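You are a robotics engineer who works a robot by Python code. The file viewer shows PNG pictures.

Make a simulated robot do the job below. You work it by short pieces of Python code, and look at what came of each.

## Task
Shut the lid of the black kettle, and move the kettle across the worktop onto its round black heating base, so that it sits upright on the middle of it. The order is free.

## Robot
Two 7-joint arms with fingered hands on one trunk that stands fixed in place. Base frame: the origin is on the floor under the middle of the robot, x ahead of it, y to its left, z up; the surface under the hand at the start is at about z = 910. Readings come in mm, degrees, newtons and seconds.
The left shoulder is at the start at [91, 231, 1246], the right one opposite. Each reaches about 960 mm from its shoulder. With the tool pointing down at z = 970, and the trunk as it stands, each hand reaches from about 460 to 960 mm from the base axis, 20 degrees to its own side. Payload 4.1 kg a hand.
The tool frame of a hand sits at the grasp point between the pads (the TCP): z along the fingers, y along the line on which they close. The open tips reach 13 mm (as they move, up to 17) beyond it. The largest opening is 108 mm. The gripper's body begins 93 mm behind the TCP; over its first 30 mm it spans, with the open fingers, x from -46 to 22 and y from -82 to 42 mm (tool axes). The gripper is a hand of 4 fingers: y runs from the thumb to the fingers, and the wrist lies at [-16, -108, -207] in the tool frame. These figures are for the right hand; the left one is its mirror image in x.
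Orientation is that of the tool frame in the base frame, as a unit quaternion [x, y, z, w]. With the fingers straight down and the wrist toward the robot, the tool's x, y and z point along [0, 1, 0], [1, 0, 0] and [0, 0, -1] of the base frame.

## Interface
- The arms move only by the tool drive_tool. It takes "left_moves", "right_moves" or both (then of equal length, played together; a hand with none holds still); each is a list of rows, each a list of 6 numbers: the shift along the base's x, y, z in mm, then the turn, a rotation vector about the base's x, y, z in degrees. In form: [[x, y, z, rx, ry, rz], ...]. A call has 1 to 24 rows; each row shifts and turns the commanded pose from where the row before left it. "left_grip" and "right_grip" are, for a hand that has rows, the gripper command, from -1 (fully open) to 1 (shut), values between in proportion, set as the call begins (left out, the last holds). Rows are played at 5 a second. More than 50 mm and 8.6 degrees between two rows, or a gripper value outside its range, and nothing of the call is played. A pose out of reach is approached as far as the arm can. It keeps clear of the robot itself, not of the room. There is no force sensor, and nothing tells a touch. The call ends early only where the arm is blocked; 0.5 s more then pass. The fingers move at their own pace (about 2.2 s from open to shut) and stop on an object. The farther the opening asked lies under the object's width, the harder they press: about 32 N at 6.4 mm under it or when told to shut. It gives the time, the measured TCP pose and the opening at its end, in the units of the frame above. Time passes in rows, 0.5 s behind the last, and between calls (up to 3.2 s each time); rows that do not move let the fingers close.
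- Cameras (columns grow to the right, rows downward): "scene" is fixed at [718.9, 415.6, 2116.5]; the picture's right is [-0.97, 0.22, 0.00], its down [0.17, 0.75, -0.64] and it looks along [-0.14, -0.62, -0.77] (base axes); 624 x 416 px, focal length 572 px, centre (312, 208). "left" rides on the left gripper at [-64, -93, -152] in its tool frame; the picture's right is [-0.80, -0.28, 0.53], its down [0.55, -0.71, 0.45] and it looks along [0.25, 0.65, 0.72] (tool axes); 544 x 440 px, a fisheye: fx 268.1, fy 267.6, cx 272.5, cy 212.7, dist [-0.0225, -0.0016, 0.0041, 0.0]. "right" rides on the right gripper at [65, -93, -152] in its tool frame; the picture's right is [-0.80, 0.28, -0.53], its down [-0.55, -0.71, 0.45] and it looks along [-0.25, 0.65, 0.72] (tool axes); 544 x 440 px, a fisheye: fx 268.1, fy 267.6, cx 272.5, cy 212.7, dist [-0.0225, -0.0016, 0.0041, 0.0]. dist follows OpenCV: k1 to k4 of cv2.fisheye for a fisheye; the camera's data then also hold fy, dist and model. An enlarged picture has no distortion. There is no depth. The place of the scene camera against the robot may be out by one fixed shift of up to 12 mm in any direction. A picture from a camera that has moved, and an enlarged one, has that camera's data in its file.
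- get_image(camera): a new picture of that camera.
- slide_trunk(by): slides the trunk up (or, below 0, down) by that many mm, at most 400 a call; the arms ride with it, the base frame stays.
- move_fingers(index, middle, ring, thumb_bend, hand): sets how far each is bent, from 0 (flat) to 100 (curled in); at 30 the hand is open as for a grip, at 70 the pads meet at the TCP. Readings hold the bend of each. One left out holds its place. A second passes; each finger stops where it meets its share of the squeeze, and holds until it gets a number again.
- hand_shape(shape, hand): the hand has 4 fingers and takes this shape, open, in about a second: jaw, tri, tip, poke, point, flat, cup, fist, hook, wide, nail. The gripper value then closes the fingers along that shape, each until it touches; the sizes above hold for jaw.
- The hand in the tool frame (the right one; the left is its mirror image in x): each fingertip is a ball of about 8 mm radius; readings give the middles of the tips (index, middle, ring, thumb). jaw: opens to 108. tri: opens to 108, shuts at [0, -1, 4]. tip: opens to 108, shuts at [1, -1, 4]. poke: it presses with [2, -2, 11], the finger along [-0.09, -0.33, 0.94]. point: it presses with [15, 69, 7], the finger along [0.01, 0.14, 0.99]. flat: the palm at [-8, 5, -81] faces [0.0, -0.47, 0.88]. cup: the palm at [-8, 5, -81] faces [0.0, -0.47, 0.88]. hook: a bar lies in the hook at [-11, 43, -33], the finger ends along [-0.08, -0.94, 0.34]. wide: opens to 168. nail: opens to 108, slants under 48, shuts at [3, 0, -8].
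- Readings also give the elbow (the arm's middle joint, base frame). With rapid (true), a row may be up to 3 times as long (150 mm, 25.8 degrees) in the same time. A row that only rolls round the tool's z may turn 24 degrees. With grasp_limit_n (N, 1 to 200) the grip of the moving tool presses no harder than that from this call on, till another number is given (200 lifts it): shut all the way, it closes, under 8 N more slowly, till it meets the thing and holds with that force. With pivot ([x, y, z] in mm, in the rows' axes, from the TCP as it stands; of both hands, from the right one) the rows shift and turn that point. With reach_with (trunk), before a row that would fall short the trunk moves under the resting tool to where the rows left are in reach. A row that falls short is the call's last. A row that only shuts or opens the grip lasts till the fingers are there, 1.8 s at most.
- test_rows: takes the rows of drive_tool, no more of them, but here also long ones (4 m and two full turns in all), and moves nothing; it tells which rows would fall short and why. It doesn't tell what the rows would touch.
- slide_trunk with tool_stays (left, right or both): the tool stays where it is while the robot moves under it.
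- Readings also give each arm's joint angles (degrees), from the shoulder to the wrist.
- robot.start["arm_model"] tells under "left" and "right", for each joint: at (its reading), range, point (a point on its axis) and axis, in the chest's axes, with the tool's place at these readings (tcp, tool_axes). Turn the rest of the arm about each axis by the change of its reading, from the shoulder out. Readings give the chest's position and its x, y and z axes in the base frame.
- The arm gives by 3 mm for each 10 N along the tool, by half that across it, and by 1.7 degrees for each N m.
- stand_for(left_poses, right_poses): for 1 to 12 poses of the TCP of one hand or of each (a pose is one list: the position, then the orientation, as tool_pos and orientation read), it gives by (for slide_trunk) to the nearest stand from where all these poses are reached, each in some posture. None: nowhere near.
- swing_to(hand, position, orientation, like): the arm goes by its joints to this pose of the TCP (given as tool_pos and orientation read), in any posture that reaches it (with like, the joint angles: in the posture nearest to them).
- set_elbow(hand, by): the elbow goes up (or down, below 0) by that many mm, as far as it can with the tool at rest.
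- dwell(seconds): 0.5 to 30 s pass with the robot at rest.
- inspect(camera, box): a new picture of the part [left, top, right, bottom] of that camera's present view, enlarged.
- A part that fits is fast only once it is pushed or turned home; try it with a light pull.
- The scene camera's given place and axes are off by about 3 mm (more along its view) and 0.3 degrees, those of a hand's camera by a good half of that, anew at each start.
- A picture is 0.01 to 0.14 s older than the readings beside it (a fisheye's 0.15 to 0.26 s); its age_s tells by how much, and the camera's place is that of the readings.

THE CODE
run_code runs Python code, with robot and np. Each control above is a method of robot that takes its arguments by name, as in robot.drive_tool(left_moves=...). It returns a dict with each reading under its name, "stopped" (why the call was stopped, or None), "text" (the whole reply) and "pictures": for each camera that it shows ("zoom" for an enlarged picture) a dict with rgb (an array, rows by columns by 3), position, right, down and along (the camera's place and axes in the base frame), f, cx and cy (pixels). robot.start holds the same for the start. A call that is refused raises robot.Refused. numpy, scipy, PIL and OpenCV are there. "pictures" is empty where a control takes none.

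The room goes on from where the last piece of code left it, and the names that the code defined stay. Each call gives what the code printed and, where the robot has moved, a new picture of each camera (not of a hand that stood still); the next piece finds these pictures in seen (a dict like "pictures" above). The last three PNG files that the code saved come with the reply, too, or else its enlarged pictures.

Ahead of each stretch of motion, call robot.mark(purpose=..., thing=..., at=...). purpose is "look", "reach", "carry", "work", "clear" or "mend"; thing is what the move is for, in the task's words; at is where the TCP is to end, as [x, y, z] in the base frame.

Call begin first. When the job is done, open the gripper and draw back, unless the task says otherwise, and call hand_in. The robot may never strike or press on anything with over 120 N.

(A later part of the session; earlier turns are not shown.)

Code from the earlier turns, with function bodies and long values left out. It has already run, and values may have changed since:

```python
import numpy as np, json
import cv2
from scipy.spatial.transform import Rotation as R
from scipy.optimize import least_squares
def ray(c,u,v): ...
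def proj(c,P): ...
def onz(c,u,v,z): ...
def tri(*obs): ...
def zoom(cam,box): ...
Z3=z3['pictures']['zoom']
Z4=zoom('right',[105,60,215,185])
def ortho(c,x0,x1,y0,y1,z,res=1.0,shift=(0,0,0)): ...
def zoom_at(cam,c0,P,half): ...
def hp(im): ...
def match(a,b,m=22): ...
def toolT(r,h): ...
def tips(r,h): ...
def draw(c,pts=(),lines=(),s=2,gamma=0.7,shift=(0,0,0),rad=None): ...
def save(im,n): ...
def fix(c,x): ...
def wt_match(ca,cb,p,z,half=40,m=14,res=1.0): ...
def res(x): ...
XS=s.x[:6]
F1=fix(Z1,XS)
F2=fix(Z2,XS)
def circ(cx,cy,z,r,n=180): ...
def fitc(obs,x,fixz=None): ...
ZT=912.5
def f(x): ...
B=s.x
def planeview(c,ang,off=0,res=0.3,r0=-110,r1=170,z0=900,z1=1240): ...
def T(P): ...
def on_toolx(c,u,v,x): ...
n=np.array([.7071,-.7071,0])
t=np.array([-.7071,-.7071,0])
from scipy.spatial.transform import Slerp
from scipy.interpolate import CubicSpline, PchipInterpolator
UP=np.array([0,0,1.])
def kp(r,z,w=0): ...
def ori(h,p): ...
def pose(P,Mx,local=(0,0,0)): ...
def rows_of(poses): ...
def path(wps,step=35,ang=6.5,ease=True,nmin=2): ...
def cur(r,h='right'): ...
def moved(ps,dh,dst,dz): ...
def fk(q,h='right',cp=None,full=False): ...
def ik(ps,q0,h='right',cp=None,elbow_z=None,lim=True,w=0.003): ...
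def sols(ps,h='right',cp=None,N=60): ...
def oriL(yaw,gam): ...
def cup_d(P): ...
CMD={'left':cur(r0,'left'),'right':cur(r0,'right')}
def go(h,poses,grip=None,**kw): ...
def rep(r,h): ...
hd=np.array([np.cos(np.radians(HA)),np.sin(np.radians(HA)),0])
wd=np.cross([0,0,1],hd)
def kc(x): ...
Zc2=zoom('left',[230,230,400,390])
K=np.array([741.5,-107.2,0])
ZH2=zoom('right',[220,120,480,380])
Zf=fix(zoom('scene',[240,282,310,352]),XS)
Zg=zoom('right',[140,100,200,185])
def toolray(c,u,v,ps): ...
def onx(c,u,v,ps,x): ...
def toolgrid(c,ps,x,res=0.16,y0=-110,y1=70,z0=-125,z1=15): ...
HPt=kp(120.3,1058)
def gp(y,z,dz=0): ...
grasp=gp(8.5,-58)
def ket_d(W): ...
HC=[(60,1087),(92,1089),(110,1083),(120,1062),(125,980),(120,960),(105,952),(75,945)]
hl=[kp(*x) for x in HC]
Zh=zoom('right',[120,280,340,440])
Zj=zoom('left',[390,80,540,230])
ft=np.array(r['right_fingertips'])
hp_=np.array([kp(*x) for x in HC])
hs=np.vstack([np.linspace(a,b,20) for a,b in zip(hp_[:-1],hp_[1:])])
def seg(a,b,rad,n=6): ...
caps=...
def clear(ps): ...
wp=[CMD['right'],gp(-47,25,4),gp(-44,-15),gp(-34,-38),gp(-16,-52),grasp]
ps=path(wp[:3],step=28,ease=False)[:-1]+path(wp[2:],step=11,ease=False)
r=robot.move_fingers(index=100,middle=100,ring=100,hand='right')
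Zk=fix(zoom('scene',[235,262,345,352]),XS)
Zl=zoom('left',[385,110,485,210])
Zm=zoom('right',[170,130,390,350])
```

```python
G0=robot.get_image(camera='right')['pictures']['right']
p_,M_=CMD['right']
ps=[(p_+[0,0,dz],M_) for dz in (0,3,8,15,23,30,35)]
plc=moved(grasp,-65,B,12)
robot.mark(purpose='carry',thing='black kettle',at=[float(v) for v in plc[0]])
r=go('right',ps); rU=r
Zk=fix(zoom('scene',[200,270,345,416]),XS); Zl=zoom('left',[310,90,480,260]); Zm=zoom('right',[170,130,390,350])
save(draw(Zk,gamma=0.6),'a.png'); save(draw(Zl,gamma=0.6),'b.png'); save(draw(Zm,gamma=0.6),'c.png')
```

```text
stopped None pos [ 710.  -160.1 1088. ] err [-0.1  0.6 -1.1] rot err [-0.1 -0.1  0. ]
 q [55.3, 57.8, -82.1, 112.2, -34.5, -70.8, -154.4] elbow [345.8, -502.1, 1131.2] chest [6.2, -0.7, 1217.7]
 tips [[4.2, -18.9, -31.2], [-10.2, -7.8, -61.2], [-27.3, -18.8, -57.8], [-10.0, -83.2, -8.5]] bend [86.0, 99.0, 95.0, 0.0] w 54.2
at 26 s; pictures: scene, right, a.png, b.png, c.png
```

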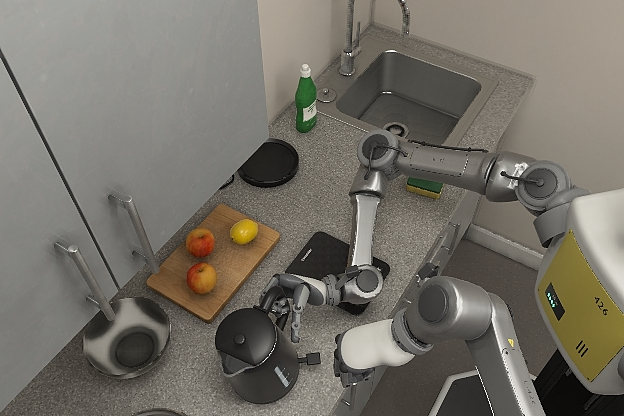

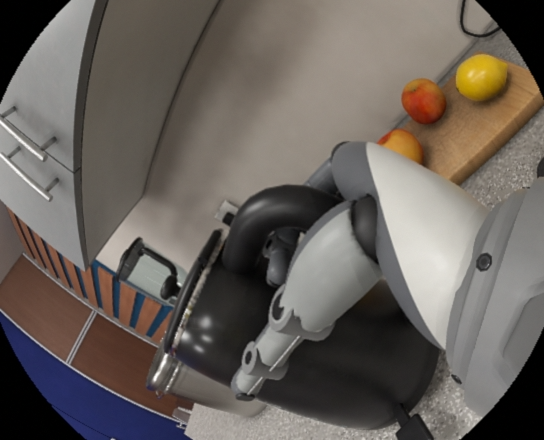

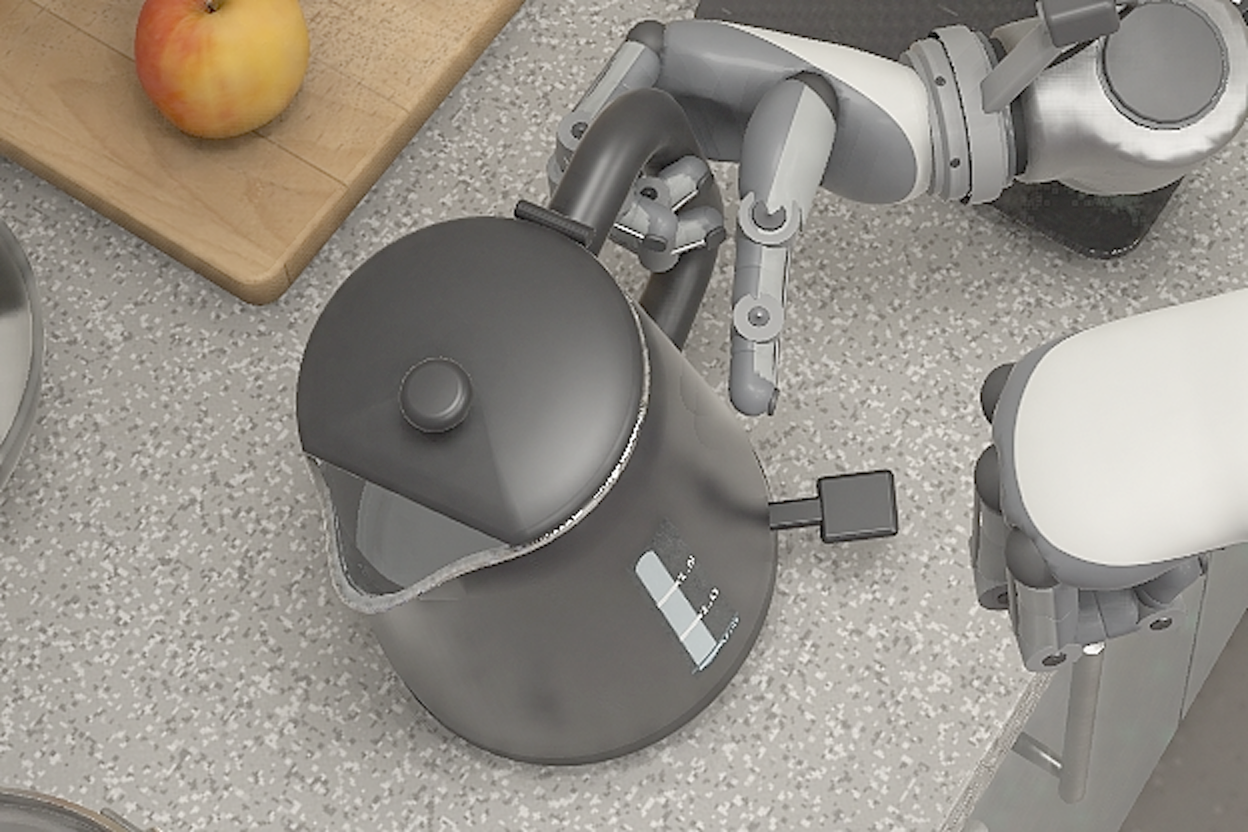

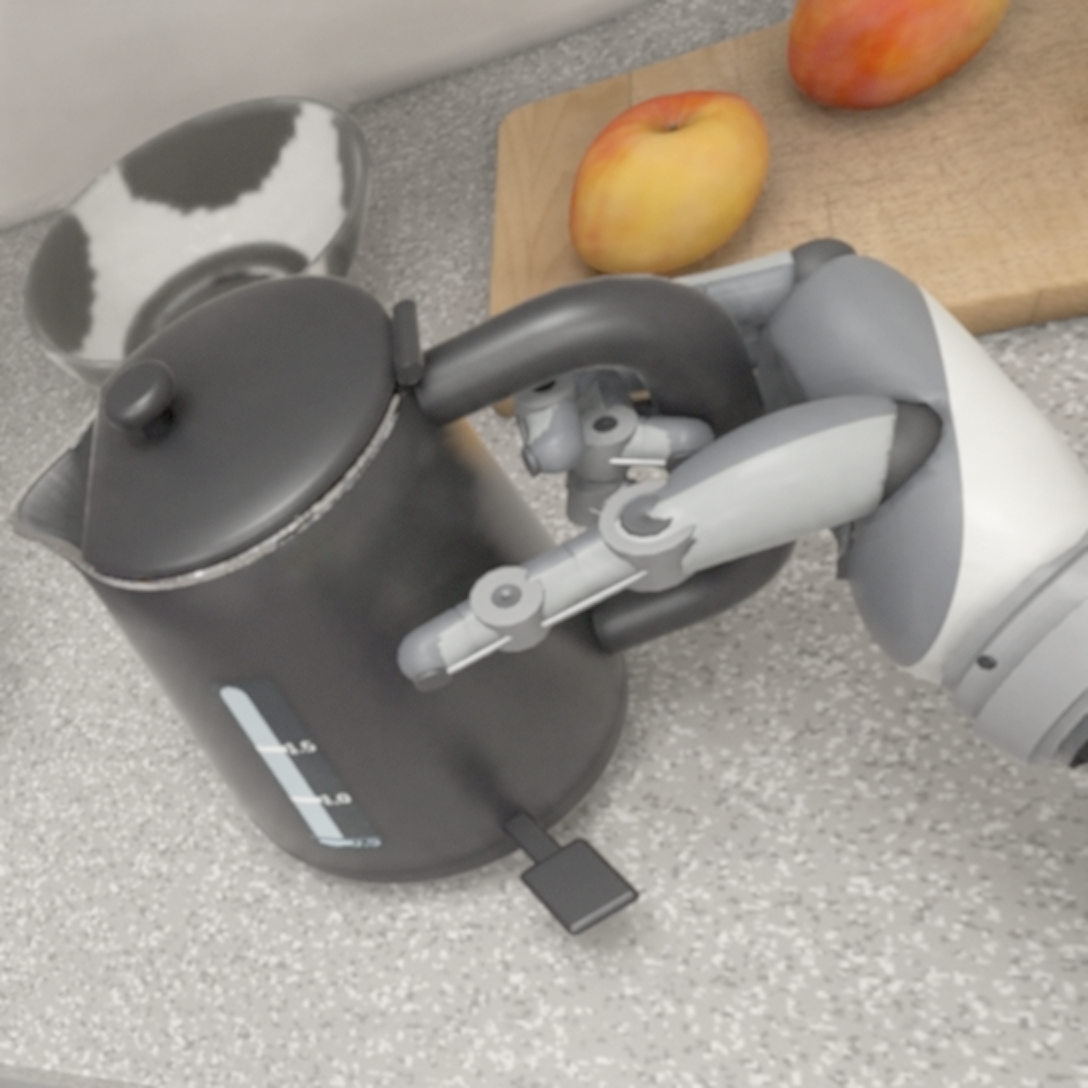

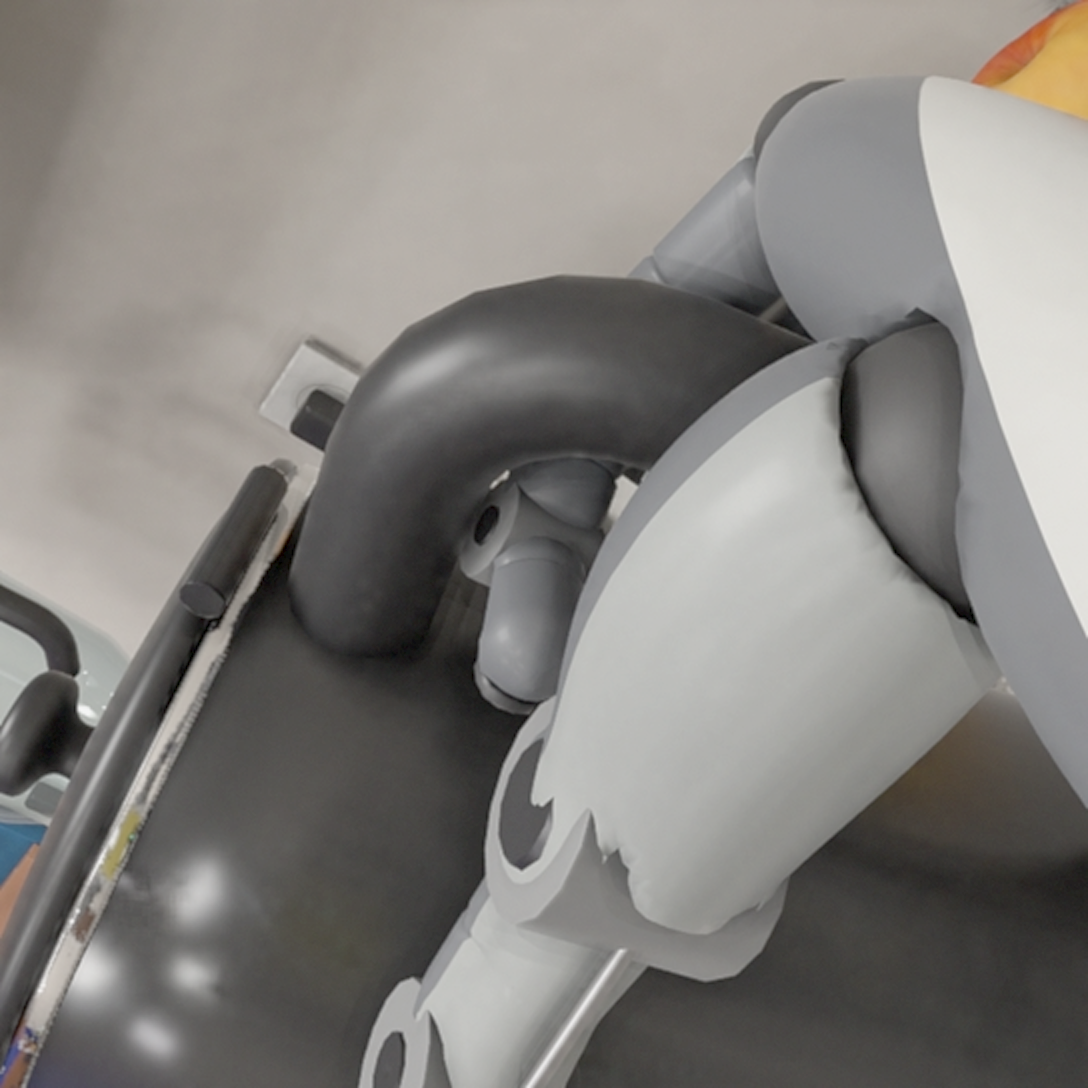

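```python
KA=np.stack([hd,wd,UP],1); KO=np.array([K[0],K[1],ZT])
def loc(P): return (np.array(P)-KO)@KA
MP={}
for nm,a,b,c in [('s_ih',(822,546),(540,826),(408,925)),('s_oh',(897,540),(579,890),(348,963)),('s_os',(902,601),(520,913),(293,918)),('s_is',(826,609),(482,846),(355,885))]:
    P,e=tri((F1,a[0]/2,a[1]/2),(Z3,b[0]/2,b[1]/2),(Z4,c[0]/2,c[1]/2)); MP[nm]=loc(P); print(nm,MP[nm],e)
P,e=tri((Zf,549/2,382/2),(Zg,487/2,241/2),(Zc2,456,34),(Zh,385/2,340/2)); MP['h_n']=loc(P); print(MP['h_n'],e)
P,e=tri((Zf,402/2,321/2),(Zg,634/2,245/2),(Zh,432/2,244/2)); MP['h_f']=loc(P); print(MP['h_f'],e)
P,e=tri((Zf,246/2,660/2),(Zh,277/2,337/2)); MP['knob']=loc(P); print(MP['knob'],e)
MP['c_n']=np.array([-44,-39.5,198.5]);MP['c_f']=np.array([-44,39.5,198.5]);MP['spout']=np.array([-80,0,194.])
def kfit(obs,x0):
    def mk(x): return x[:3],R.from_rotvec(np.radians(x[3:])).as_matrix()@x0[1]
    def f(x):
        o_,A=mk(x); r=[]
        for c,s,d in obs:
            for k,(u,v) in d.items():
                o,dd=ray(c,u/s,v/s); r+=list(np.cross(o_+A@MP[k]-o,dd))
        return r
    s=least_squares(f,np.r_[x0[0],0,0,0],loss='soft_l1'); o_,A=mk(s.x)
    ft=circ(0,0,0,77)@A.T+o_
    print('foot centre',o_,'axis',(A[:,2]*57.3),'tilt',np.degrees(np.arccos(A[2,2])).round(1),'handle dir',np.degrees(np.arctan2(A[1,0],A[0,0])).round(1),'lowest',ft[:,2].min().round(1),'rms',np.sqrt(np.mean(s.fun**2)).round(2))
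    return o_,A
KU=kfit([(Zk,2,dict(h_f=(520,209),h_n=(586,238),knob=(436,393),c_n=(522,543),c_f=(305,453),s_ih=(818,477),s_oh=(893,470),s_os=(898,533),s_is=(822,543))),
 (Zl,2,dict(h_f=(404,305),h_n=(409,378),knob=(137,392),s_is=(522,877),s_ih=(583,838),s_oh=(637,894),s_os=(573,930),spout=(12,515))),
 (Zm,2,dict(h_n=(202,599),h_f=(268,473)))],(KO,KA))
print('tilt in kettle axes',KU[1][:,2]@KA*57.3)
Zl2=zoom('left',[310,90,480,260]); Zm2=zoom('right',[170,130,390,350])
print(np.abs(cv2.GaussianBlur(Zm2['rgb'].astype(np.float32)-Zm['rgb'],(0,0),2)).max())
```

```text
s_ih [ 57.1 -81.   24.1] [1.0, 0.9, 0.5]
s_oh [  70.8 -104.9   24. ] [0.2, 0.6, 0.4]
s_os [  50.3 -116.4   23.9] [0.9, 1.5, 0.8]
s_is [ 36.3 -91.9  21.9] [1.0, 1.4, 0.8]
[ 60.4 -13.6 197.4] [0.6, 0.2, 1.2, 1.8]
[ 61.1  14.5 198. ] [1.3, 0.4, 1.4]
[-14.1   1.1 223.4] [1.8, 1.8]
foot centre [ 720.4 -124.6  923.3] axis [ 7.   6.  56.6] tilt 9.2 handle dir -127.0 lowest 910.9 rms 0.7
tilt in kettle axes [-9.   2.1 56.6]
6.855298
at 26 s; pictures: 118_zoom.png, 119_zoom.png
```

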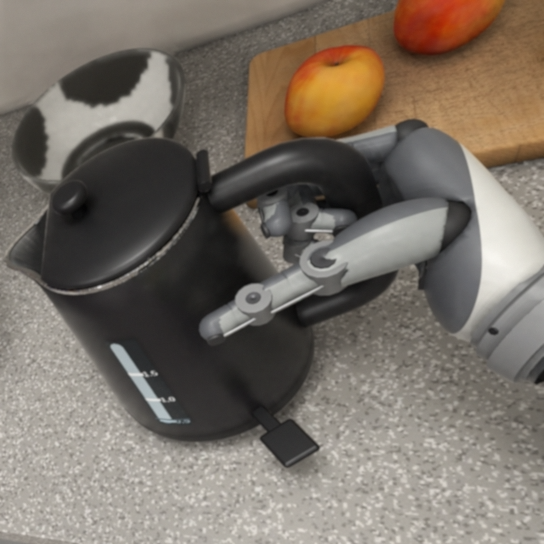

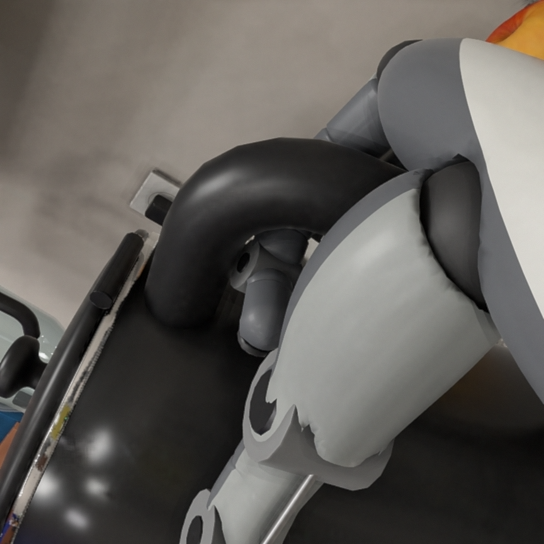

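```python
def turn_about(ps,rv,c,shift=(0,0,0)):
    Q=R.from_rotvec(np.radians(rv)).as_matrix(); return (c+Q@(ps[0]-c)+np.array(shift,float),Q@ps[1])
c0=CMD['right'][0]+CMD['right'][1]@[8,8,-60]
rv=np.degrees(np.cross(KU[1][:,2],UP)); print(rv)
ps=[turn_about(CMD['right'],rv*u,c0,(0,0,20*u)) for u in (0,.1,.25,.45,.65,.85,1)]
print(robot.test_rows(right_moves=rows_of(ps))['text'][:60])
r=go('right',ps); rU2=r
Zk=fix(zoom('scene',[195,265,340,411]),XS); Zl=zoom('left',[305,70,475,240]); Zm=zoom('right',[170,130,390,350])
save(draw(Zk,gamma=0.6),'a.png'); save(draw(Zl,gamma=0.6),'b.png'); save(draw(Zm,gamma=0.6),'c.png')
```

```text
[ 6. -7.  0.]
every row is in reach
right fingertips at the last pose, as 
stopped None pos [ 712.9 -162.8 1116.7] err [ 2.9 -2.  -2.1] rot err [-0.2  0.3 -0.1]
 q [54.2, 56.5, -79.4, 110.1, -40.6, -71.8, -147.9] elbow [347.7, -501.0, 1119.6] chest [7.4, -1.0, 1218.0]
 tips [[4.2, -20.6, -33.1], [-11.0, -10.0, -61.1], [-26.6, -19.5, -58.4], [-10.0, -83.2, -8.5]] bend [87.0, 100.0, 95.0, 0.0] w 52.9
at 28 s; pictures: scene, right, a.png, b.png, c.png
```

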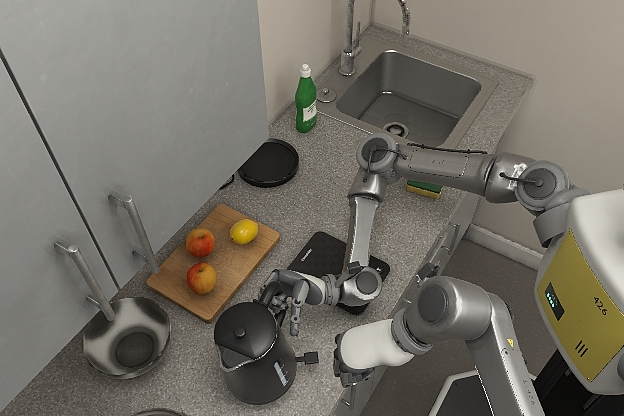

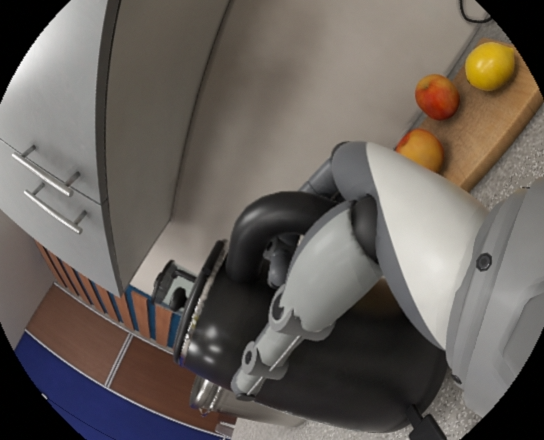

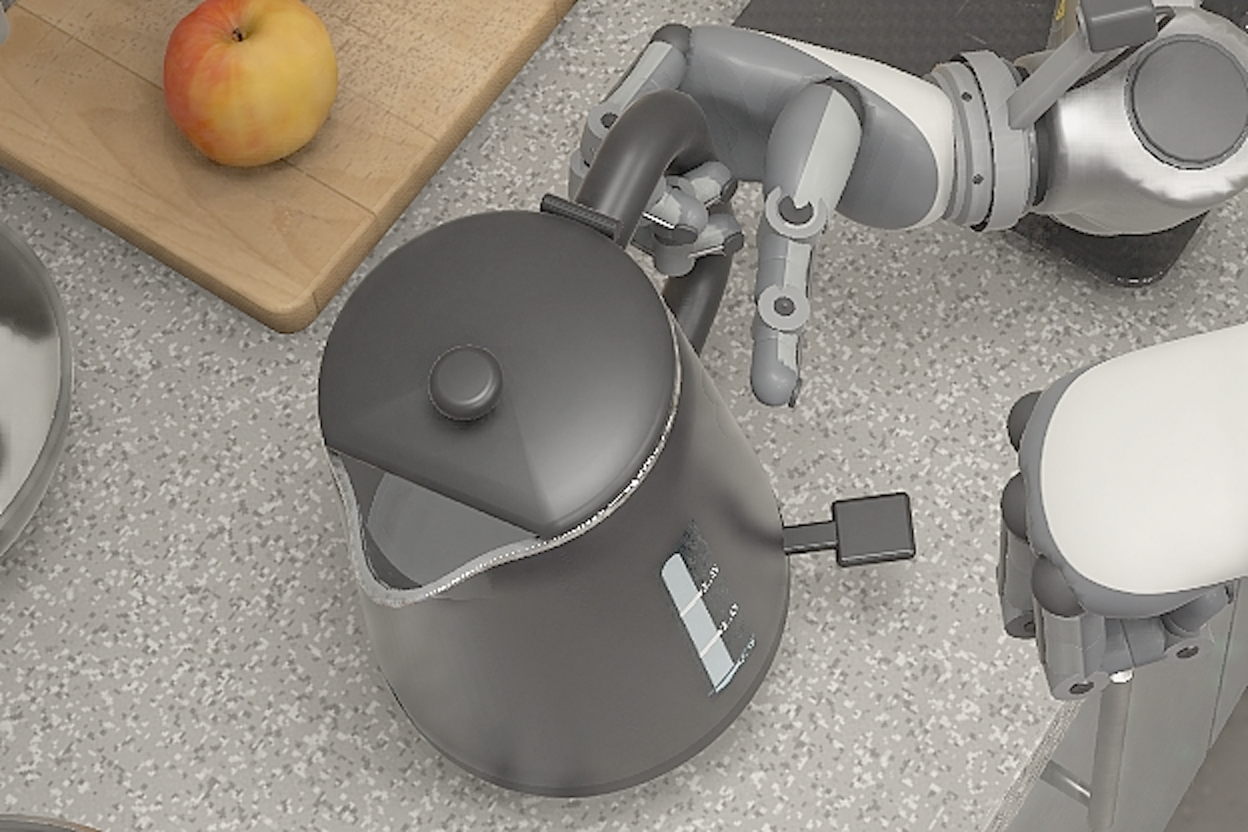

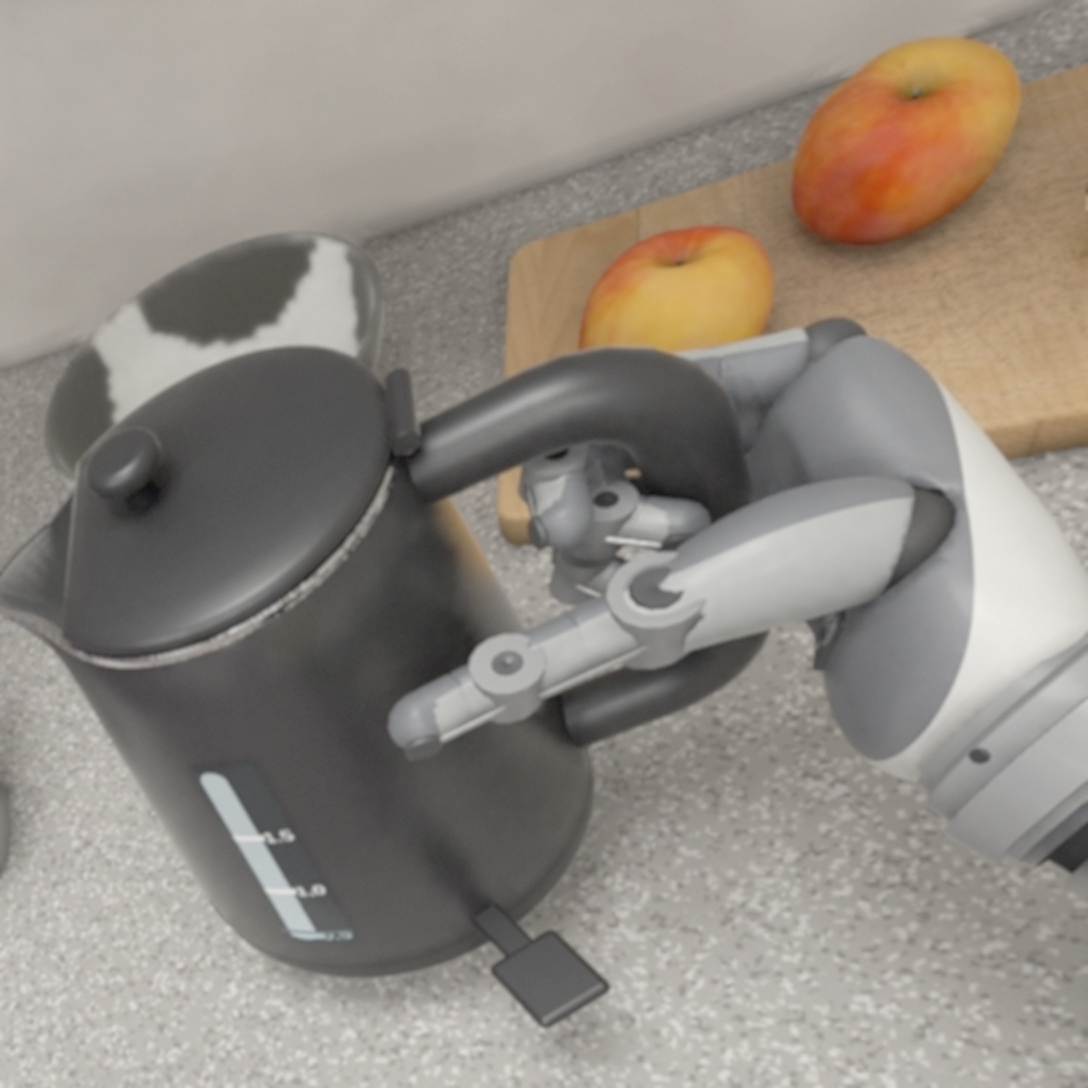

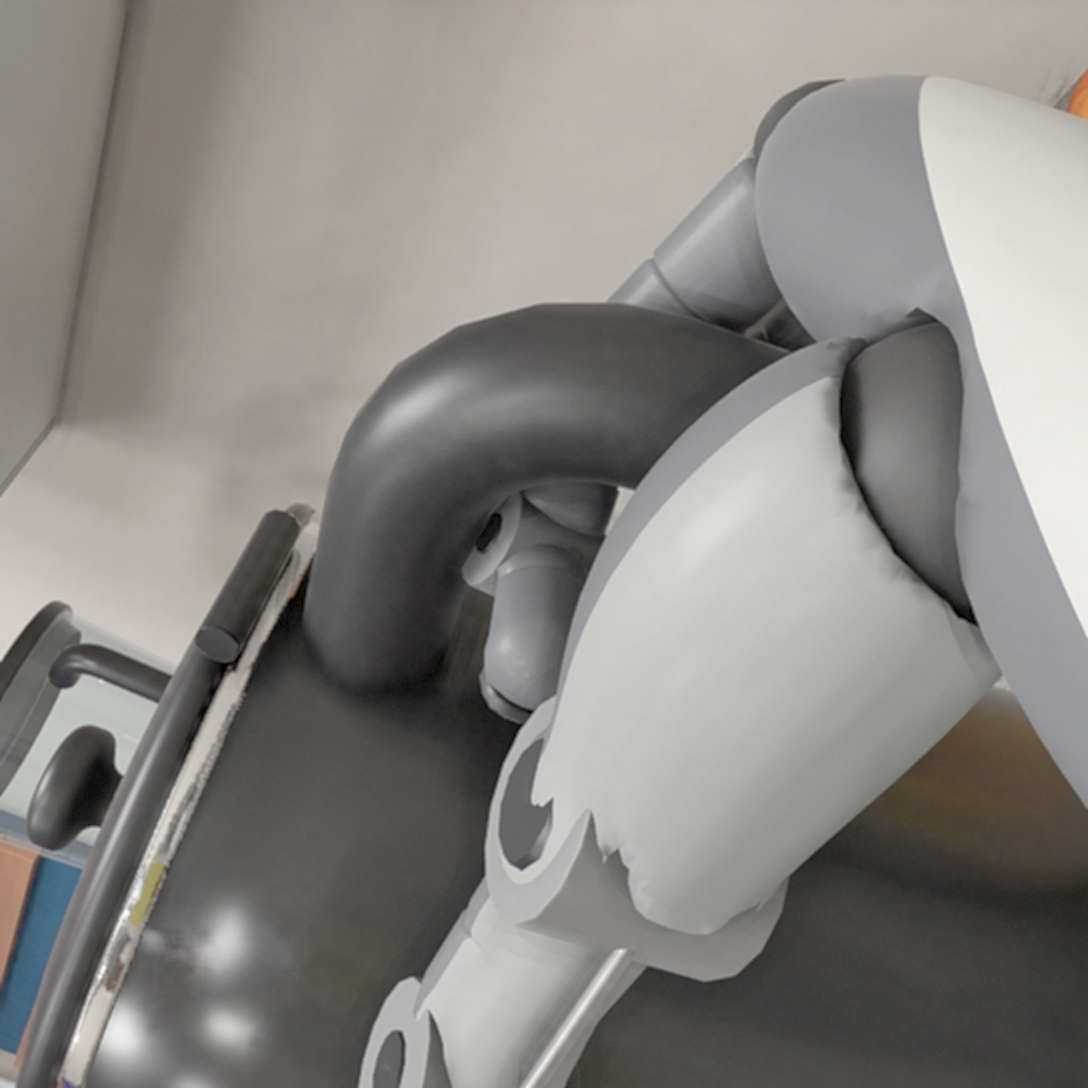

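```python
KU2=kfit([(Zk,2,dict(h_f=(546,203),h_n=(613,231),knob=(465,380),c_n=(550,537),c_f=(326,447),s_ih=(833,500),s_oh=(910,492),s_os=(916,556),s_is=(838,567))),
 (Zl,2,dict(h_f=(398,374),h_n=(405,449),knob=(124,460),s_is=(492,968),s_ih=(552,930),s_oh=(608,986),s_os=(545,1022))),
 (Zm,2,dict(h_n=(217,644),h_f=(280,518)))],KU)
print('tilt in kettle axes',KU2[1][:,2]@KA*57.3)
Zm2=zoom('right',[170,130,390,350])
def flow(a,b,box):
    A=cv2.cvtColor(a['rgb'],cv2.COLOR_RGB2GRAY).astype(np.float32)[box[1]:box[3],box[0]:box[2]];Bb=cv2.cvtColor(b['rgb'],cv2.COLOR_RGB2GRAY).astype(np.float32)[box[1]:box[3],box[0]:box[2]]
    return np.round(cv2.phaseCorrelate(A,Bb,cv2.createHanningWindow(A.shape[::-1],cv2.CV_32F))[0],2)
print(flow(Zm,Zm2,(80,250,170,350)))
save(np.zeros((8,8,3),np.uint8),'a.png')
```

```text
foot centre [ 728.6 -114.3  950.6] axis [ 4.2  3.6 57. ] tilt 5.6 handle dir -126.1 lowest 943.2 rms 0.87
tilt in kettle axes [-5.4  1.2 57. ]
[ 0.1 -0. ]
at 28 s; pictures: a.png
```

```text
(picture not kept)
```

```python
def onn(c,u,v,nn):
    o,d=ray(c,u,v); return o+d*(nn-o@n)/(d@n)
Zp=zoom('right',[430,0,520,100])
for uv in [(1000,172),(902,372)]: print('socket',onn(Zj,uv[0]/2,uv[1]/2,1036))
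for nn in (1005,1020,1035): print('plug',onn(Zj,1055/2,250/2,nn),onn(Zj,1010/2,290/2,nn))
print('socket corner',onn(ZH2,382/2,492/2,1036))
Zq=zoom('left',[480,0,544,100])
print('cord',onz(F2,362/2,565/2,916),onz(F2,240/2,657/2,916))
print('base t',B[:2]@t[:2])
```

```text
socket [ 764.9 -700.3 1114.4]
socket [ 763.5 -701.6 1030.8]
plug [ 724.1 -697.2 1075.5] [ 730.5 -690.8 1065.6]
plug [ 729.7 -712.8 1068.5] [ 736.2 -706.3 1058.4]
plug [ 735.3 -728.4 1061.4] [ 741.9 -721.8 1051.1]
socket corner [ 704.5 -760.7 1034.4]
cord [ 707.7 -706.5  916. ] [ 753.3 -674.   916. ]
base t 97.028765561618
at 28 s; pictures: 127_zoom.png, 128_zoom.png
```

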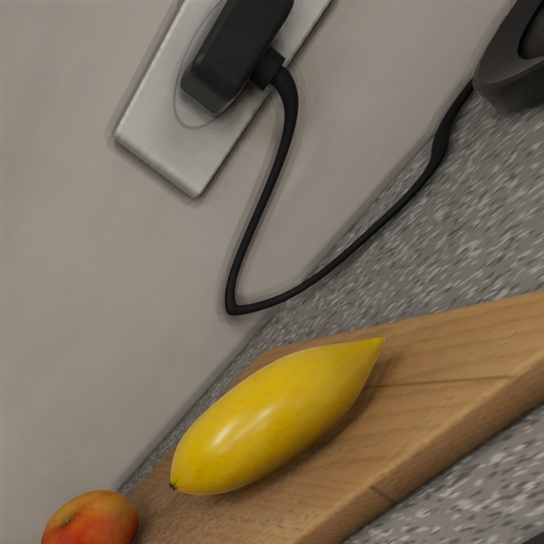

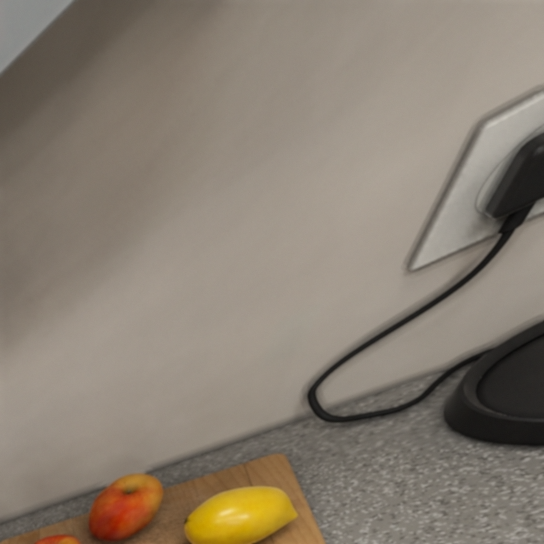

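```python
def inhand(kpose,tp): return ((kpose[0]-tp[0])@tp[1], tp[1].T@kpose[1])
def tool_for(kpose,IH):
    Mx=kpose[1]@IH[1].T; return (kpose[0]-Mx@IH[0],Mx)
def kpose(x,y,z,hdir): return (np.array([x,y,z],float),R.from_euler('z',hdir,degrees=True).as_matrix())
IH=inhand(KU2,CMD['right'])
Bc=np.array([603.3,-739.3])
kw=[KU2,kpose(706,-190,1005,-132),kpose(618,-430,1028,-160),kpose(562,-640,1005,-185),kpose(596,-732,968,-190)]
P=np.array([k[0] for k in kw]); s=np.r_[0,np.cumsum(np.linalg.norm(np.diff(P,axis=0),axis=1))]
f=CubicSpline(s,P,bc_type='natural'); sl=Slerp(s,R.from_matrix([k[1] for k in kw]))
w=np.minimum(1,np.sin(np.linspace(0,np.pi,26)[1:-1])*1.7); u=np.clip(np.r_[0,np.cumsum(w)]/w.sum()*s[-1],0,s[-1])
kps=[(f(x),sl(x).as_matrix()) for x in u]; ps=[tool_for(k,IH) for k in kps]
rows=np.array(rows_of(ps)); print(len(rows),np.linalg.norm(rows[:,:3],axis=1).max(),np.linalg.norm(rows[:,3:],axis=1).max())
print(robot.test_rows(right_moves=rows_of(ps))['text'][:300])
q=np.array(rU2['right_joint angles'])
for k,x in list(zip(kps,ps))[::3]:
    q,e,el=ik(x,q); print(k[0],'q',q,'el',el,'wrist',x[0]+x[1]@[-16,-108,-207])
fin=tool_for(kpose(*Bc,924,-190),IH); q,e,el=ik(fin,q); print(fin[0],q,el,fin[0]+fin[1]@[-16,-108,-207])
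```

```text
24 34.87410242006323 3.8352283479527456
every row is in reach
right fingertips at the last pose, as now bent (base frame): [[511.0, -697.0, 1125.0], [486.0, -697.0, 1103.0], [498.0, -692.0, 1088.0], [562.0, -652.0, 1121.0]]
[ 728.6 -114.3  950.6] q [  54.4   56.1  -79.3  109.   -40.7  -71.2 -147.3] el [ 349.3 -496.7 1117.9] wrist [ 486.9 -198.5 1059. ]
[ 719.  -147.   976.9] q [  52.9   61.   -77.6  113.5  -41.1  -73.7 -146.3] el [ 329.4 -520.1 1131.1] wrist [ 470.3 -223.  1074.9]
[ 694.8 -224.9 1019.3] q [  49.6   71.1  -74.6  122.   -39.8  -80.4 -145.2] el [ 283.1 -561.4 1161.9] wrist [ 434.  -269.4 1104.1]
[ 662.6 -317.4 1032.3] q [  45.1   80.7  -73.1  128.2  -37.1  -88.8 -144.2] el [ 232.5 -591.3 1193.4] wrist [ 398.  -311.5 1117.2]
[ 624.1 -415.6 1028.8] q [  39.1   90.6  -73.3  131.   -35.2  -95.3 -138.3] el [ 178.5 -610.3 1230.7] wrist [ 365.4 -359.4 1113.6]
[ 582.9 -514.7 1024. ] q [  34.    99.5  -75.   131.1  -31.1 -100.6 -130.2] el [ 134.7 -615.5 1271.8] wrist [ 340.5 -408.4 1108.8]
[ 560.5 -610.7 1012.3] q [  31.3  103.1  -76.3  125.8  -24.2 -102.9 -124.2] el [ 118.3 -614.8 1288.8] wrist [ 344.3 -458.2 1097.2]
[ 578.8 -695.4  984.5] q [  31.2   99.6  -76.5  112.1  -19.8  -98.  -121.1] el [ 130.  -616.6 1268.5] wrist [ 381.6 -518.9 1069.3]
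[ 596. -732.  968.] q [  31.8   96.3  -76.6  103.7  -18.7  -94.2 -120.3] el [ 142.2 -616.7 1250.1] wrist [ 405.1 -548.7 1052.8]
[ 538.6 -736.9 1087.1] [  30.6   91.   -78.1   97.4  -20.4  -93.8 -117.7] [ 156.5 -615.3 1217.5] [ 412.4 -556.  1008.8]
at 28 s; pictures: scene
```

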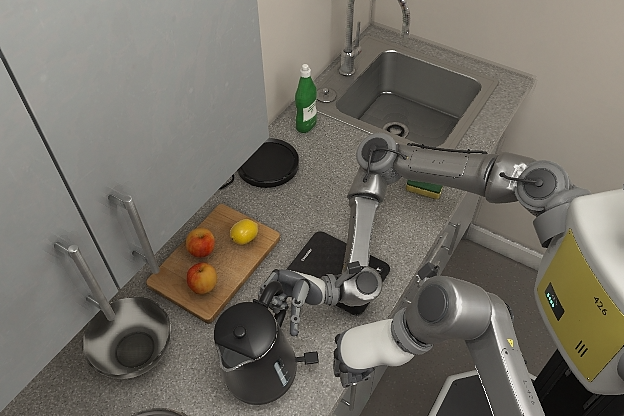

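```python
robot.mark(purpose='carry',thing='black kettle',at=[float(v) for v in fin[0]])
r=go('right',ps); rC=r
Zk=fix(zoom('scene',[215,70,345,200]),XS); Zm=zoom('right',[170,130,390,350]); Zn=zoom('right',[330,290,500,440])
save(draw(Zk,gamma=0.6),'a.png'); save(draw(Zn,gamma=0.6),'b.png'); save(draw(Zm,gamma=0.6),'c.png')
```

```text
stopped None pos [ 532.6 -730.9 1128.1] err [ 1.3 -1.3 -3. ] rot err [ 0.9  0.8 -0.1]
 q [29.8, 97.1, -74.3, 105.3, -18.1, -94.1, -121.1] elbow [138.6, -614.0, 1256.0] chest [6.0, -5.2, 1218.8]
 tips [[4.4, -20.7, -31.7], [-11.0, -9.7, -60.3], [-26.6, -19.5, -58.4], [-10.0, -83.2, -8.5]] bend [87.0, 98.0, 95.0, 0.0] w 53.5
at 33 s; pictures: scene, right, a.png, b.png, c.png
```

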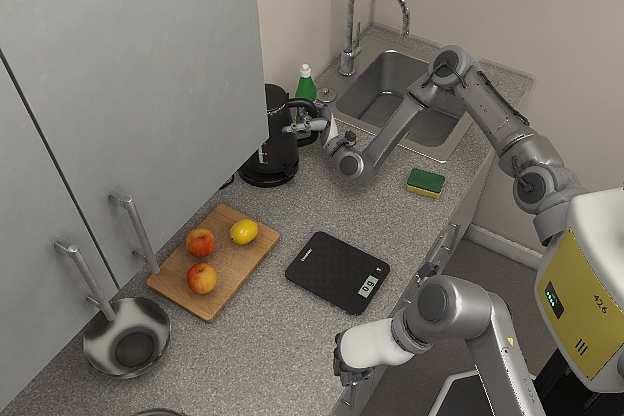

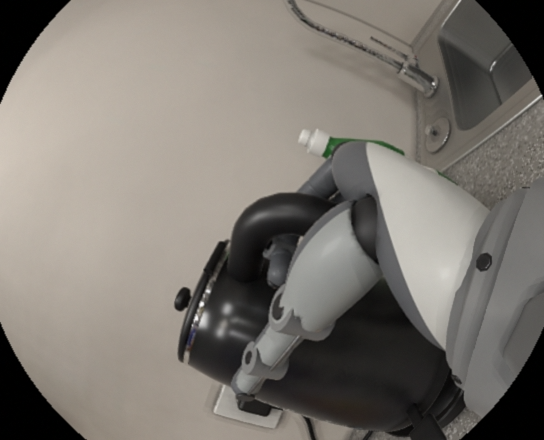

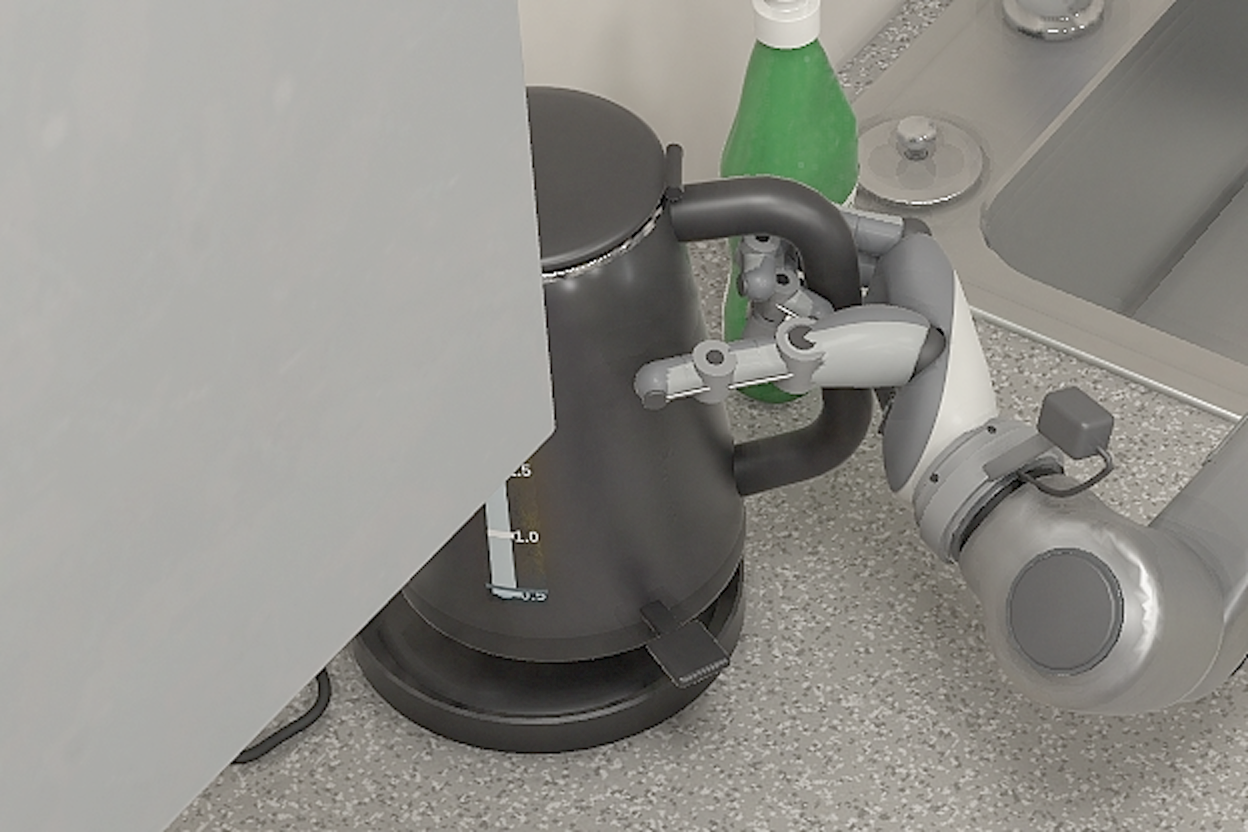

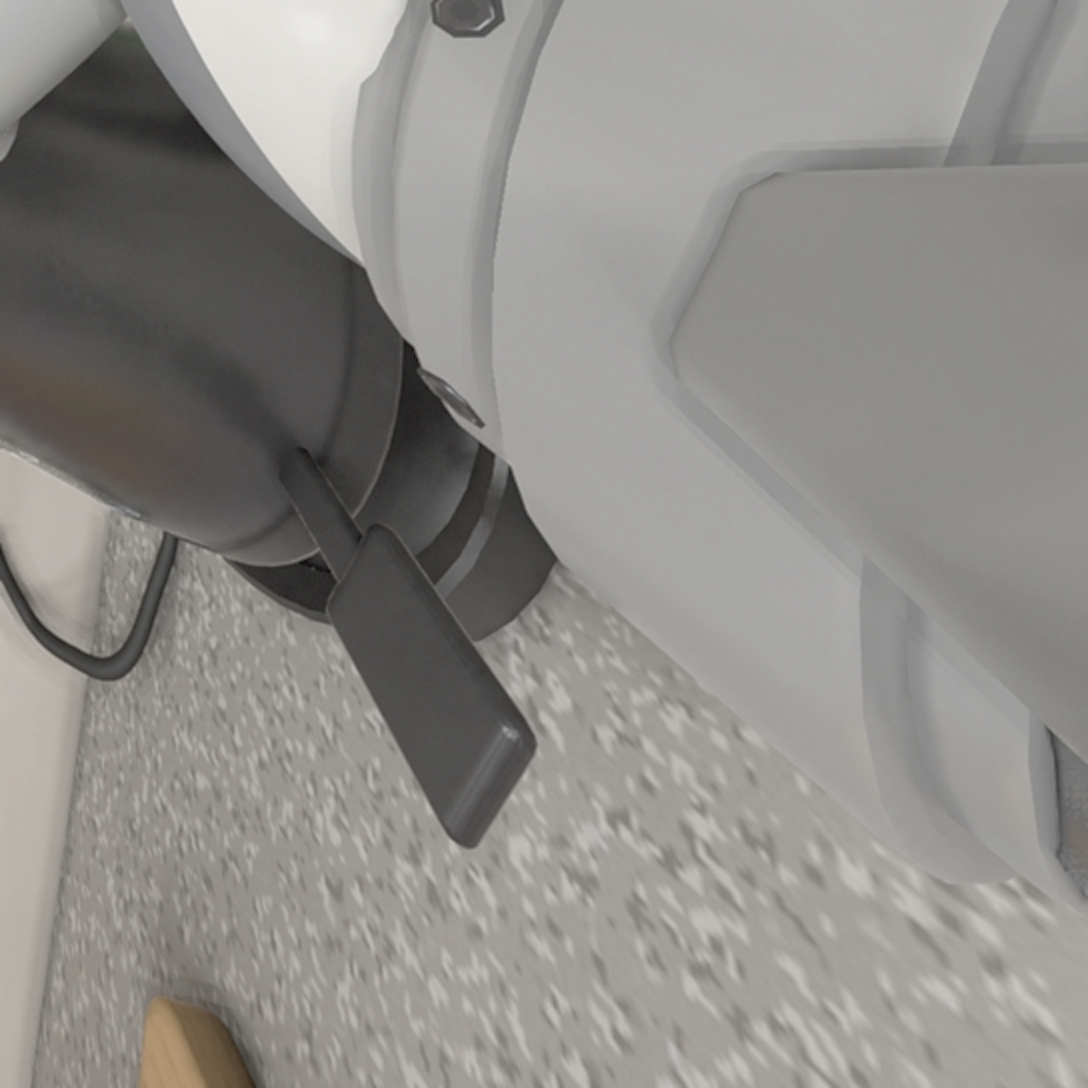

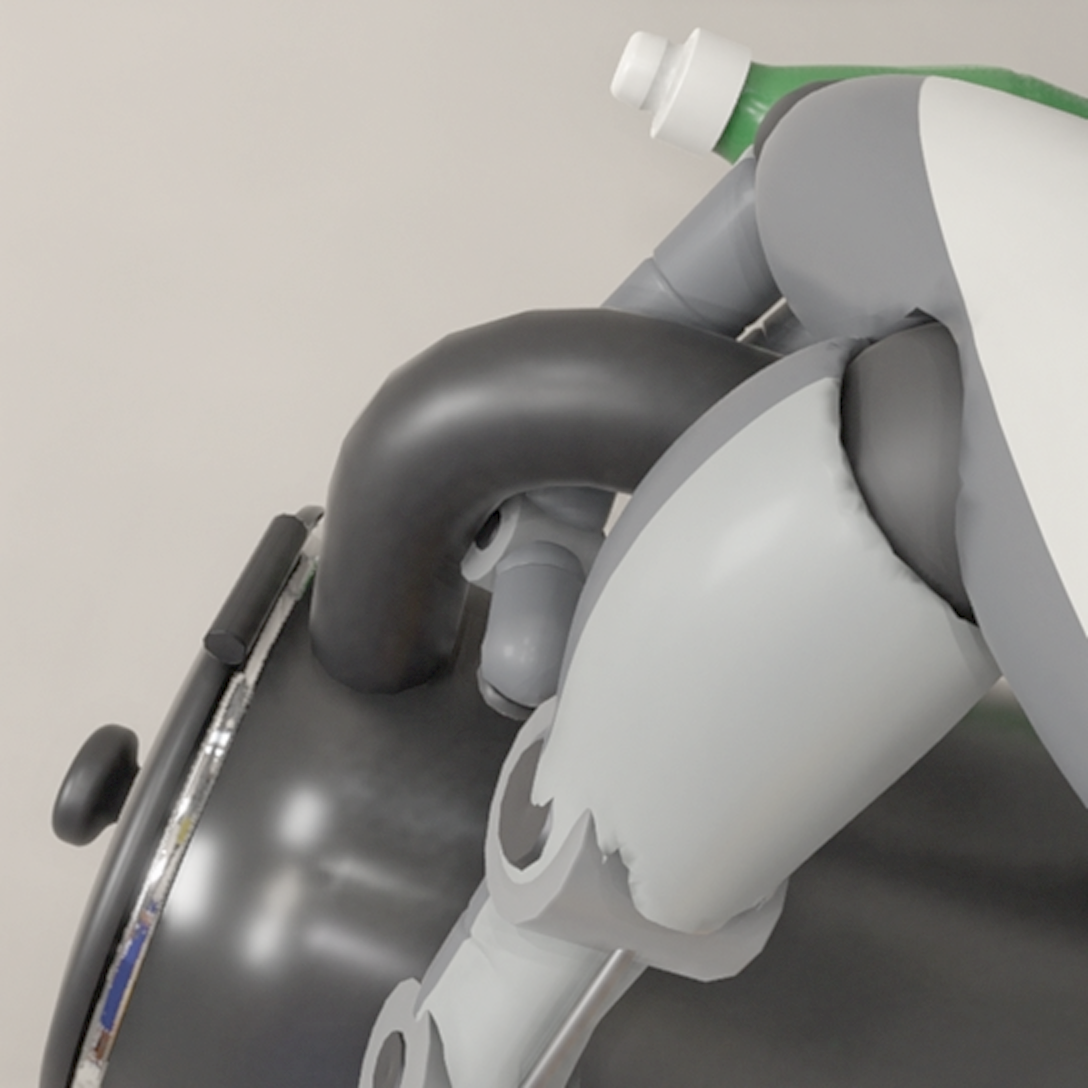

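```python
KC=kfit([(Zk,2,dict(h_f=(674,150),h_n=(674,192),s_is=(647,645),s_ih=(696,620),s_oh=(729,657),s_os=(682,683))),
 (Zn,2,dict(s_is=(330,605),s_ih=(375,527),s_oh=(520,730),s_os=(455,835))),
 (Zm,2,dict(h_n=(225,647),h_f=(290,521),knob=(78,785)))],kps[-1])
def kl(kp_):
    o_,A=kp_
    return [circ(0,0,z,rr)@A.T+o_ for z,rr in ((0,77),(193,59))]+[np.array([[a,0,b-ZT] for a,b in HC])@A.T+o_]
bl=[circ(B[0],B[1],B[3],B[2]),circ(B[0],B[1],ZT,B[2]),circ(B[0],B[1],B[5],B[4])]
Zo=fix(zoom('scene',[228,135,308,195]),XS)
save(draw(Zo,[],kl(KC)+bl,gamma=0.5),'a.png'); save(draw(Zn,[],kl(KC)+bl,gamma=0.5),'b.png'); save(draw(Zo,gamma=0.45),'c.png')
```

```text
foot centre [ 592.4 -732.8  964.3] axis [ 1.6 -1.1 57.3] tilt 1.9 handle dir 169.4 lowest 961.7 rms 0.73
at 33 s; pictures: a.png, b.png, c.png
```

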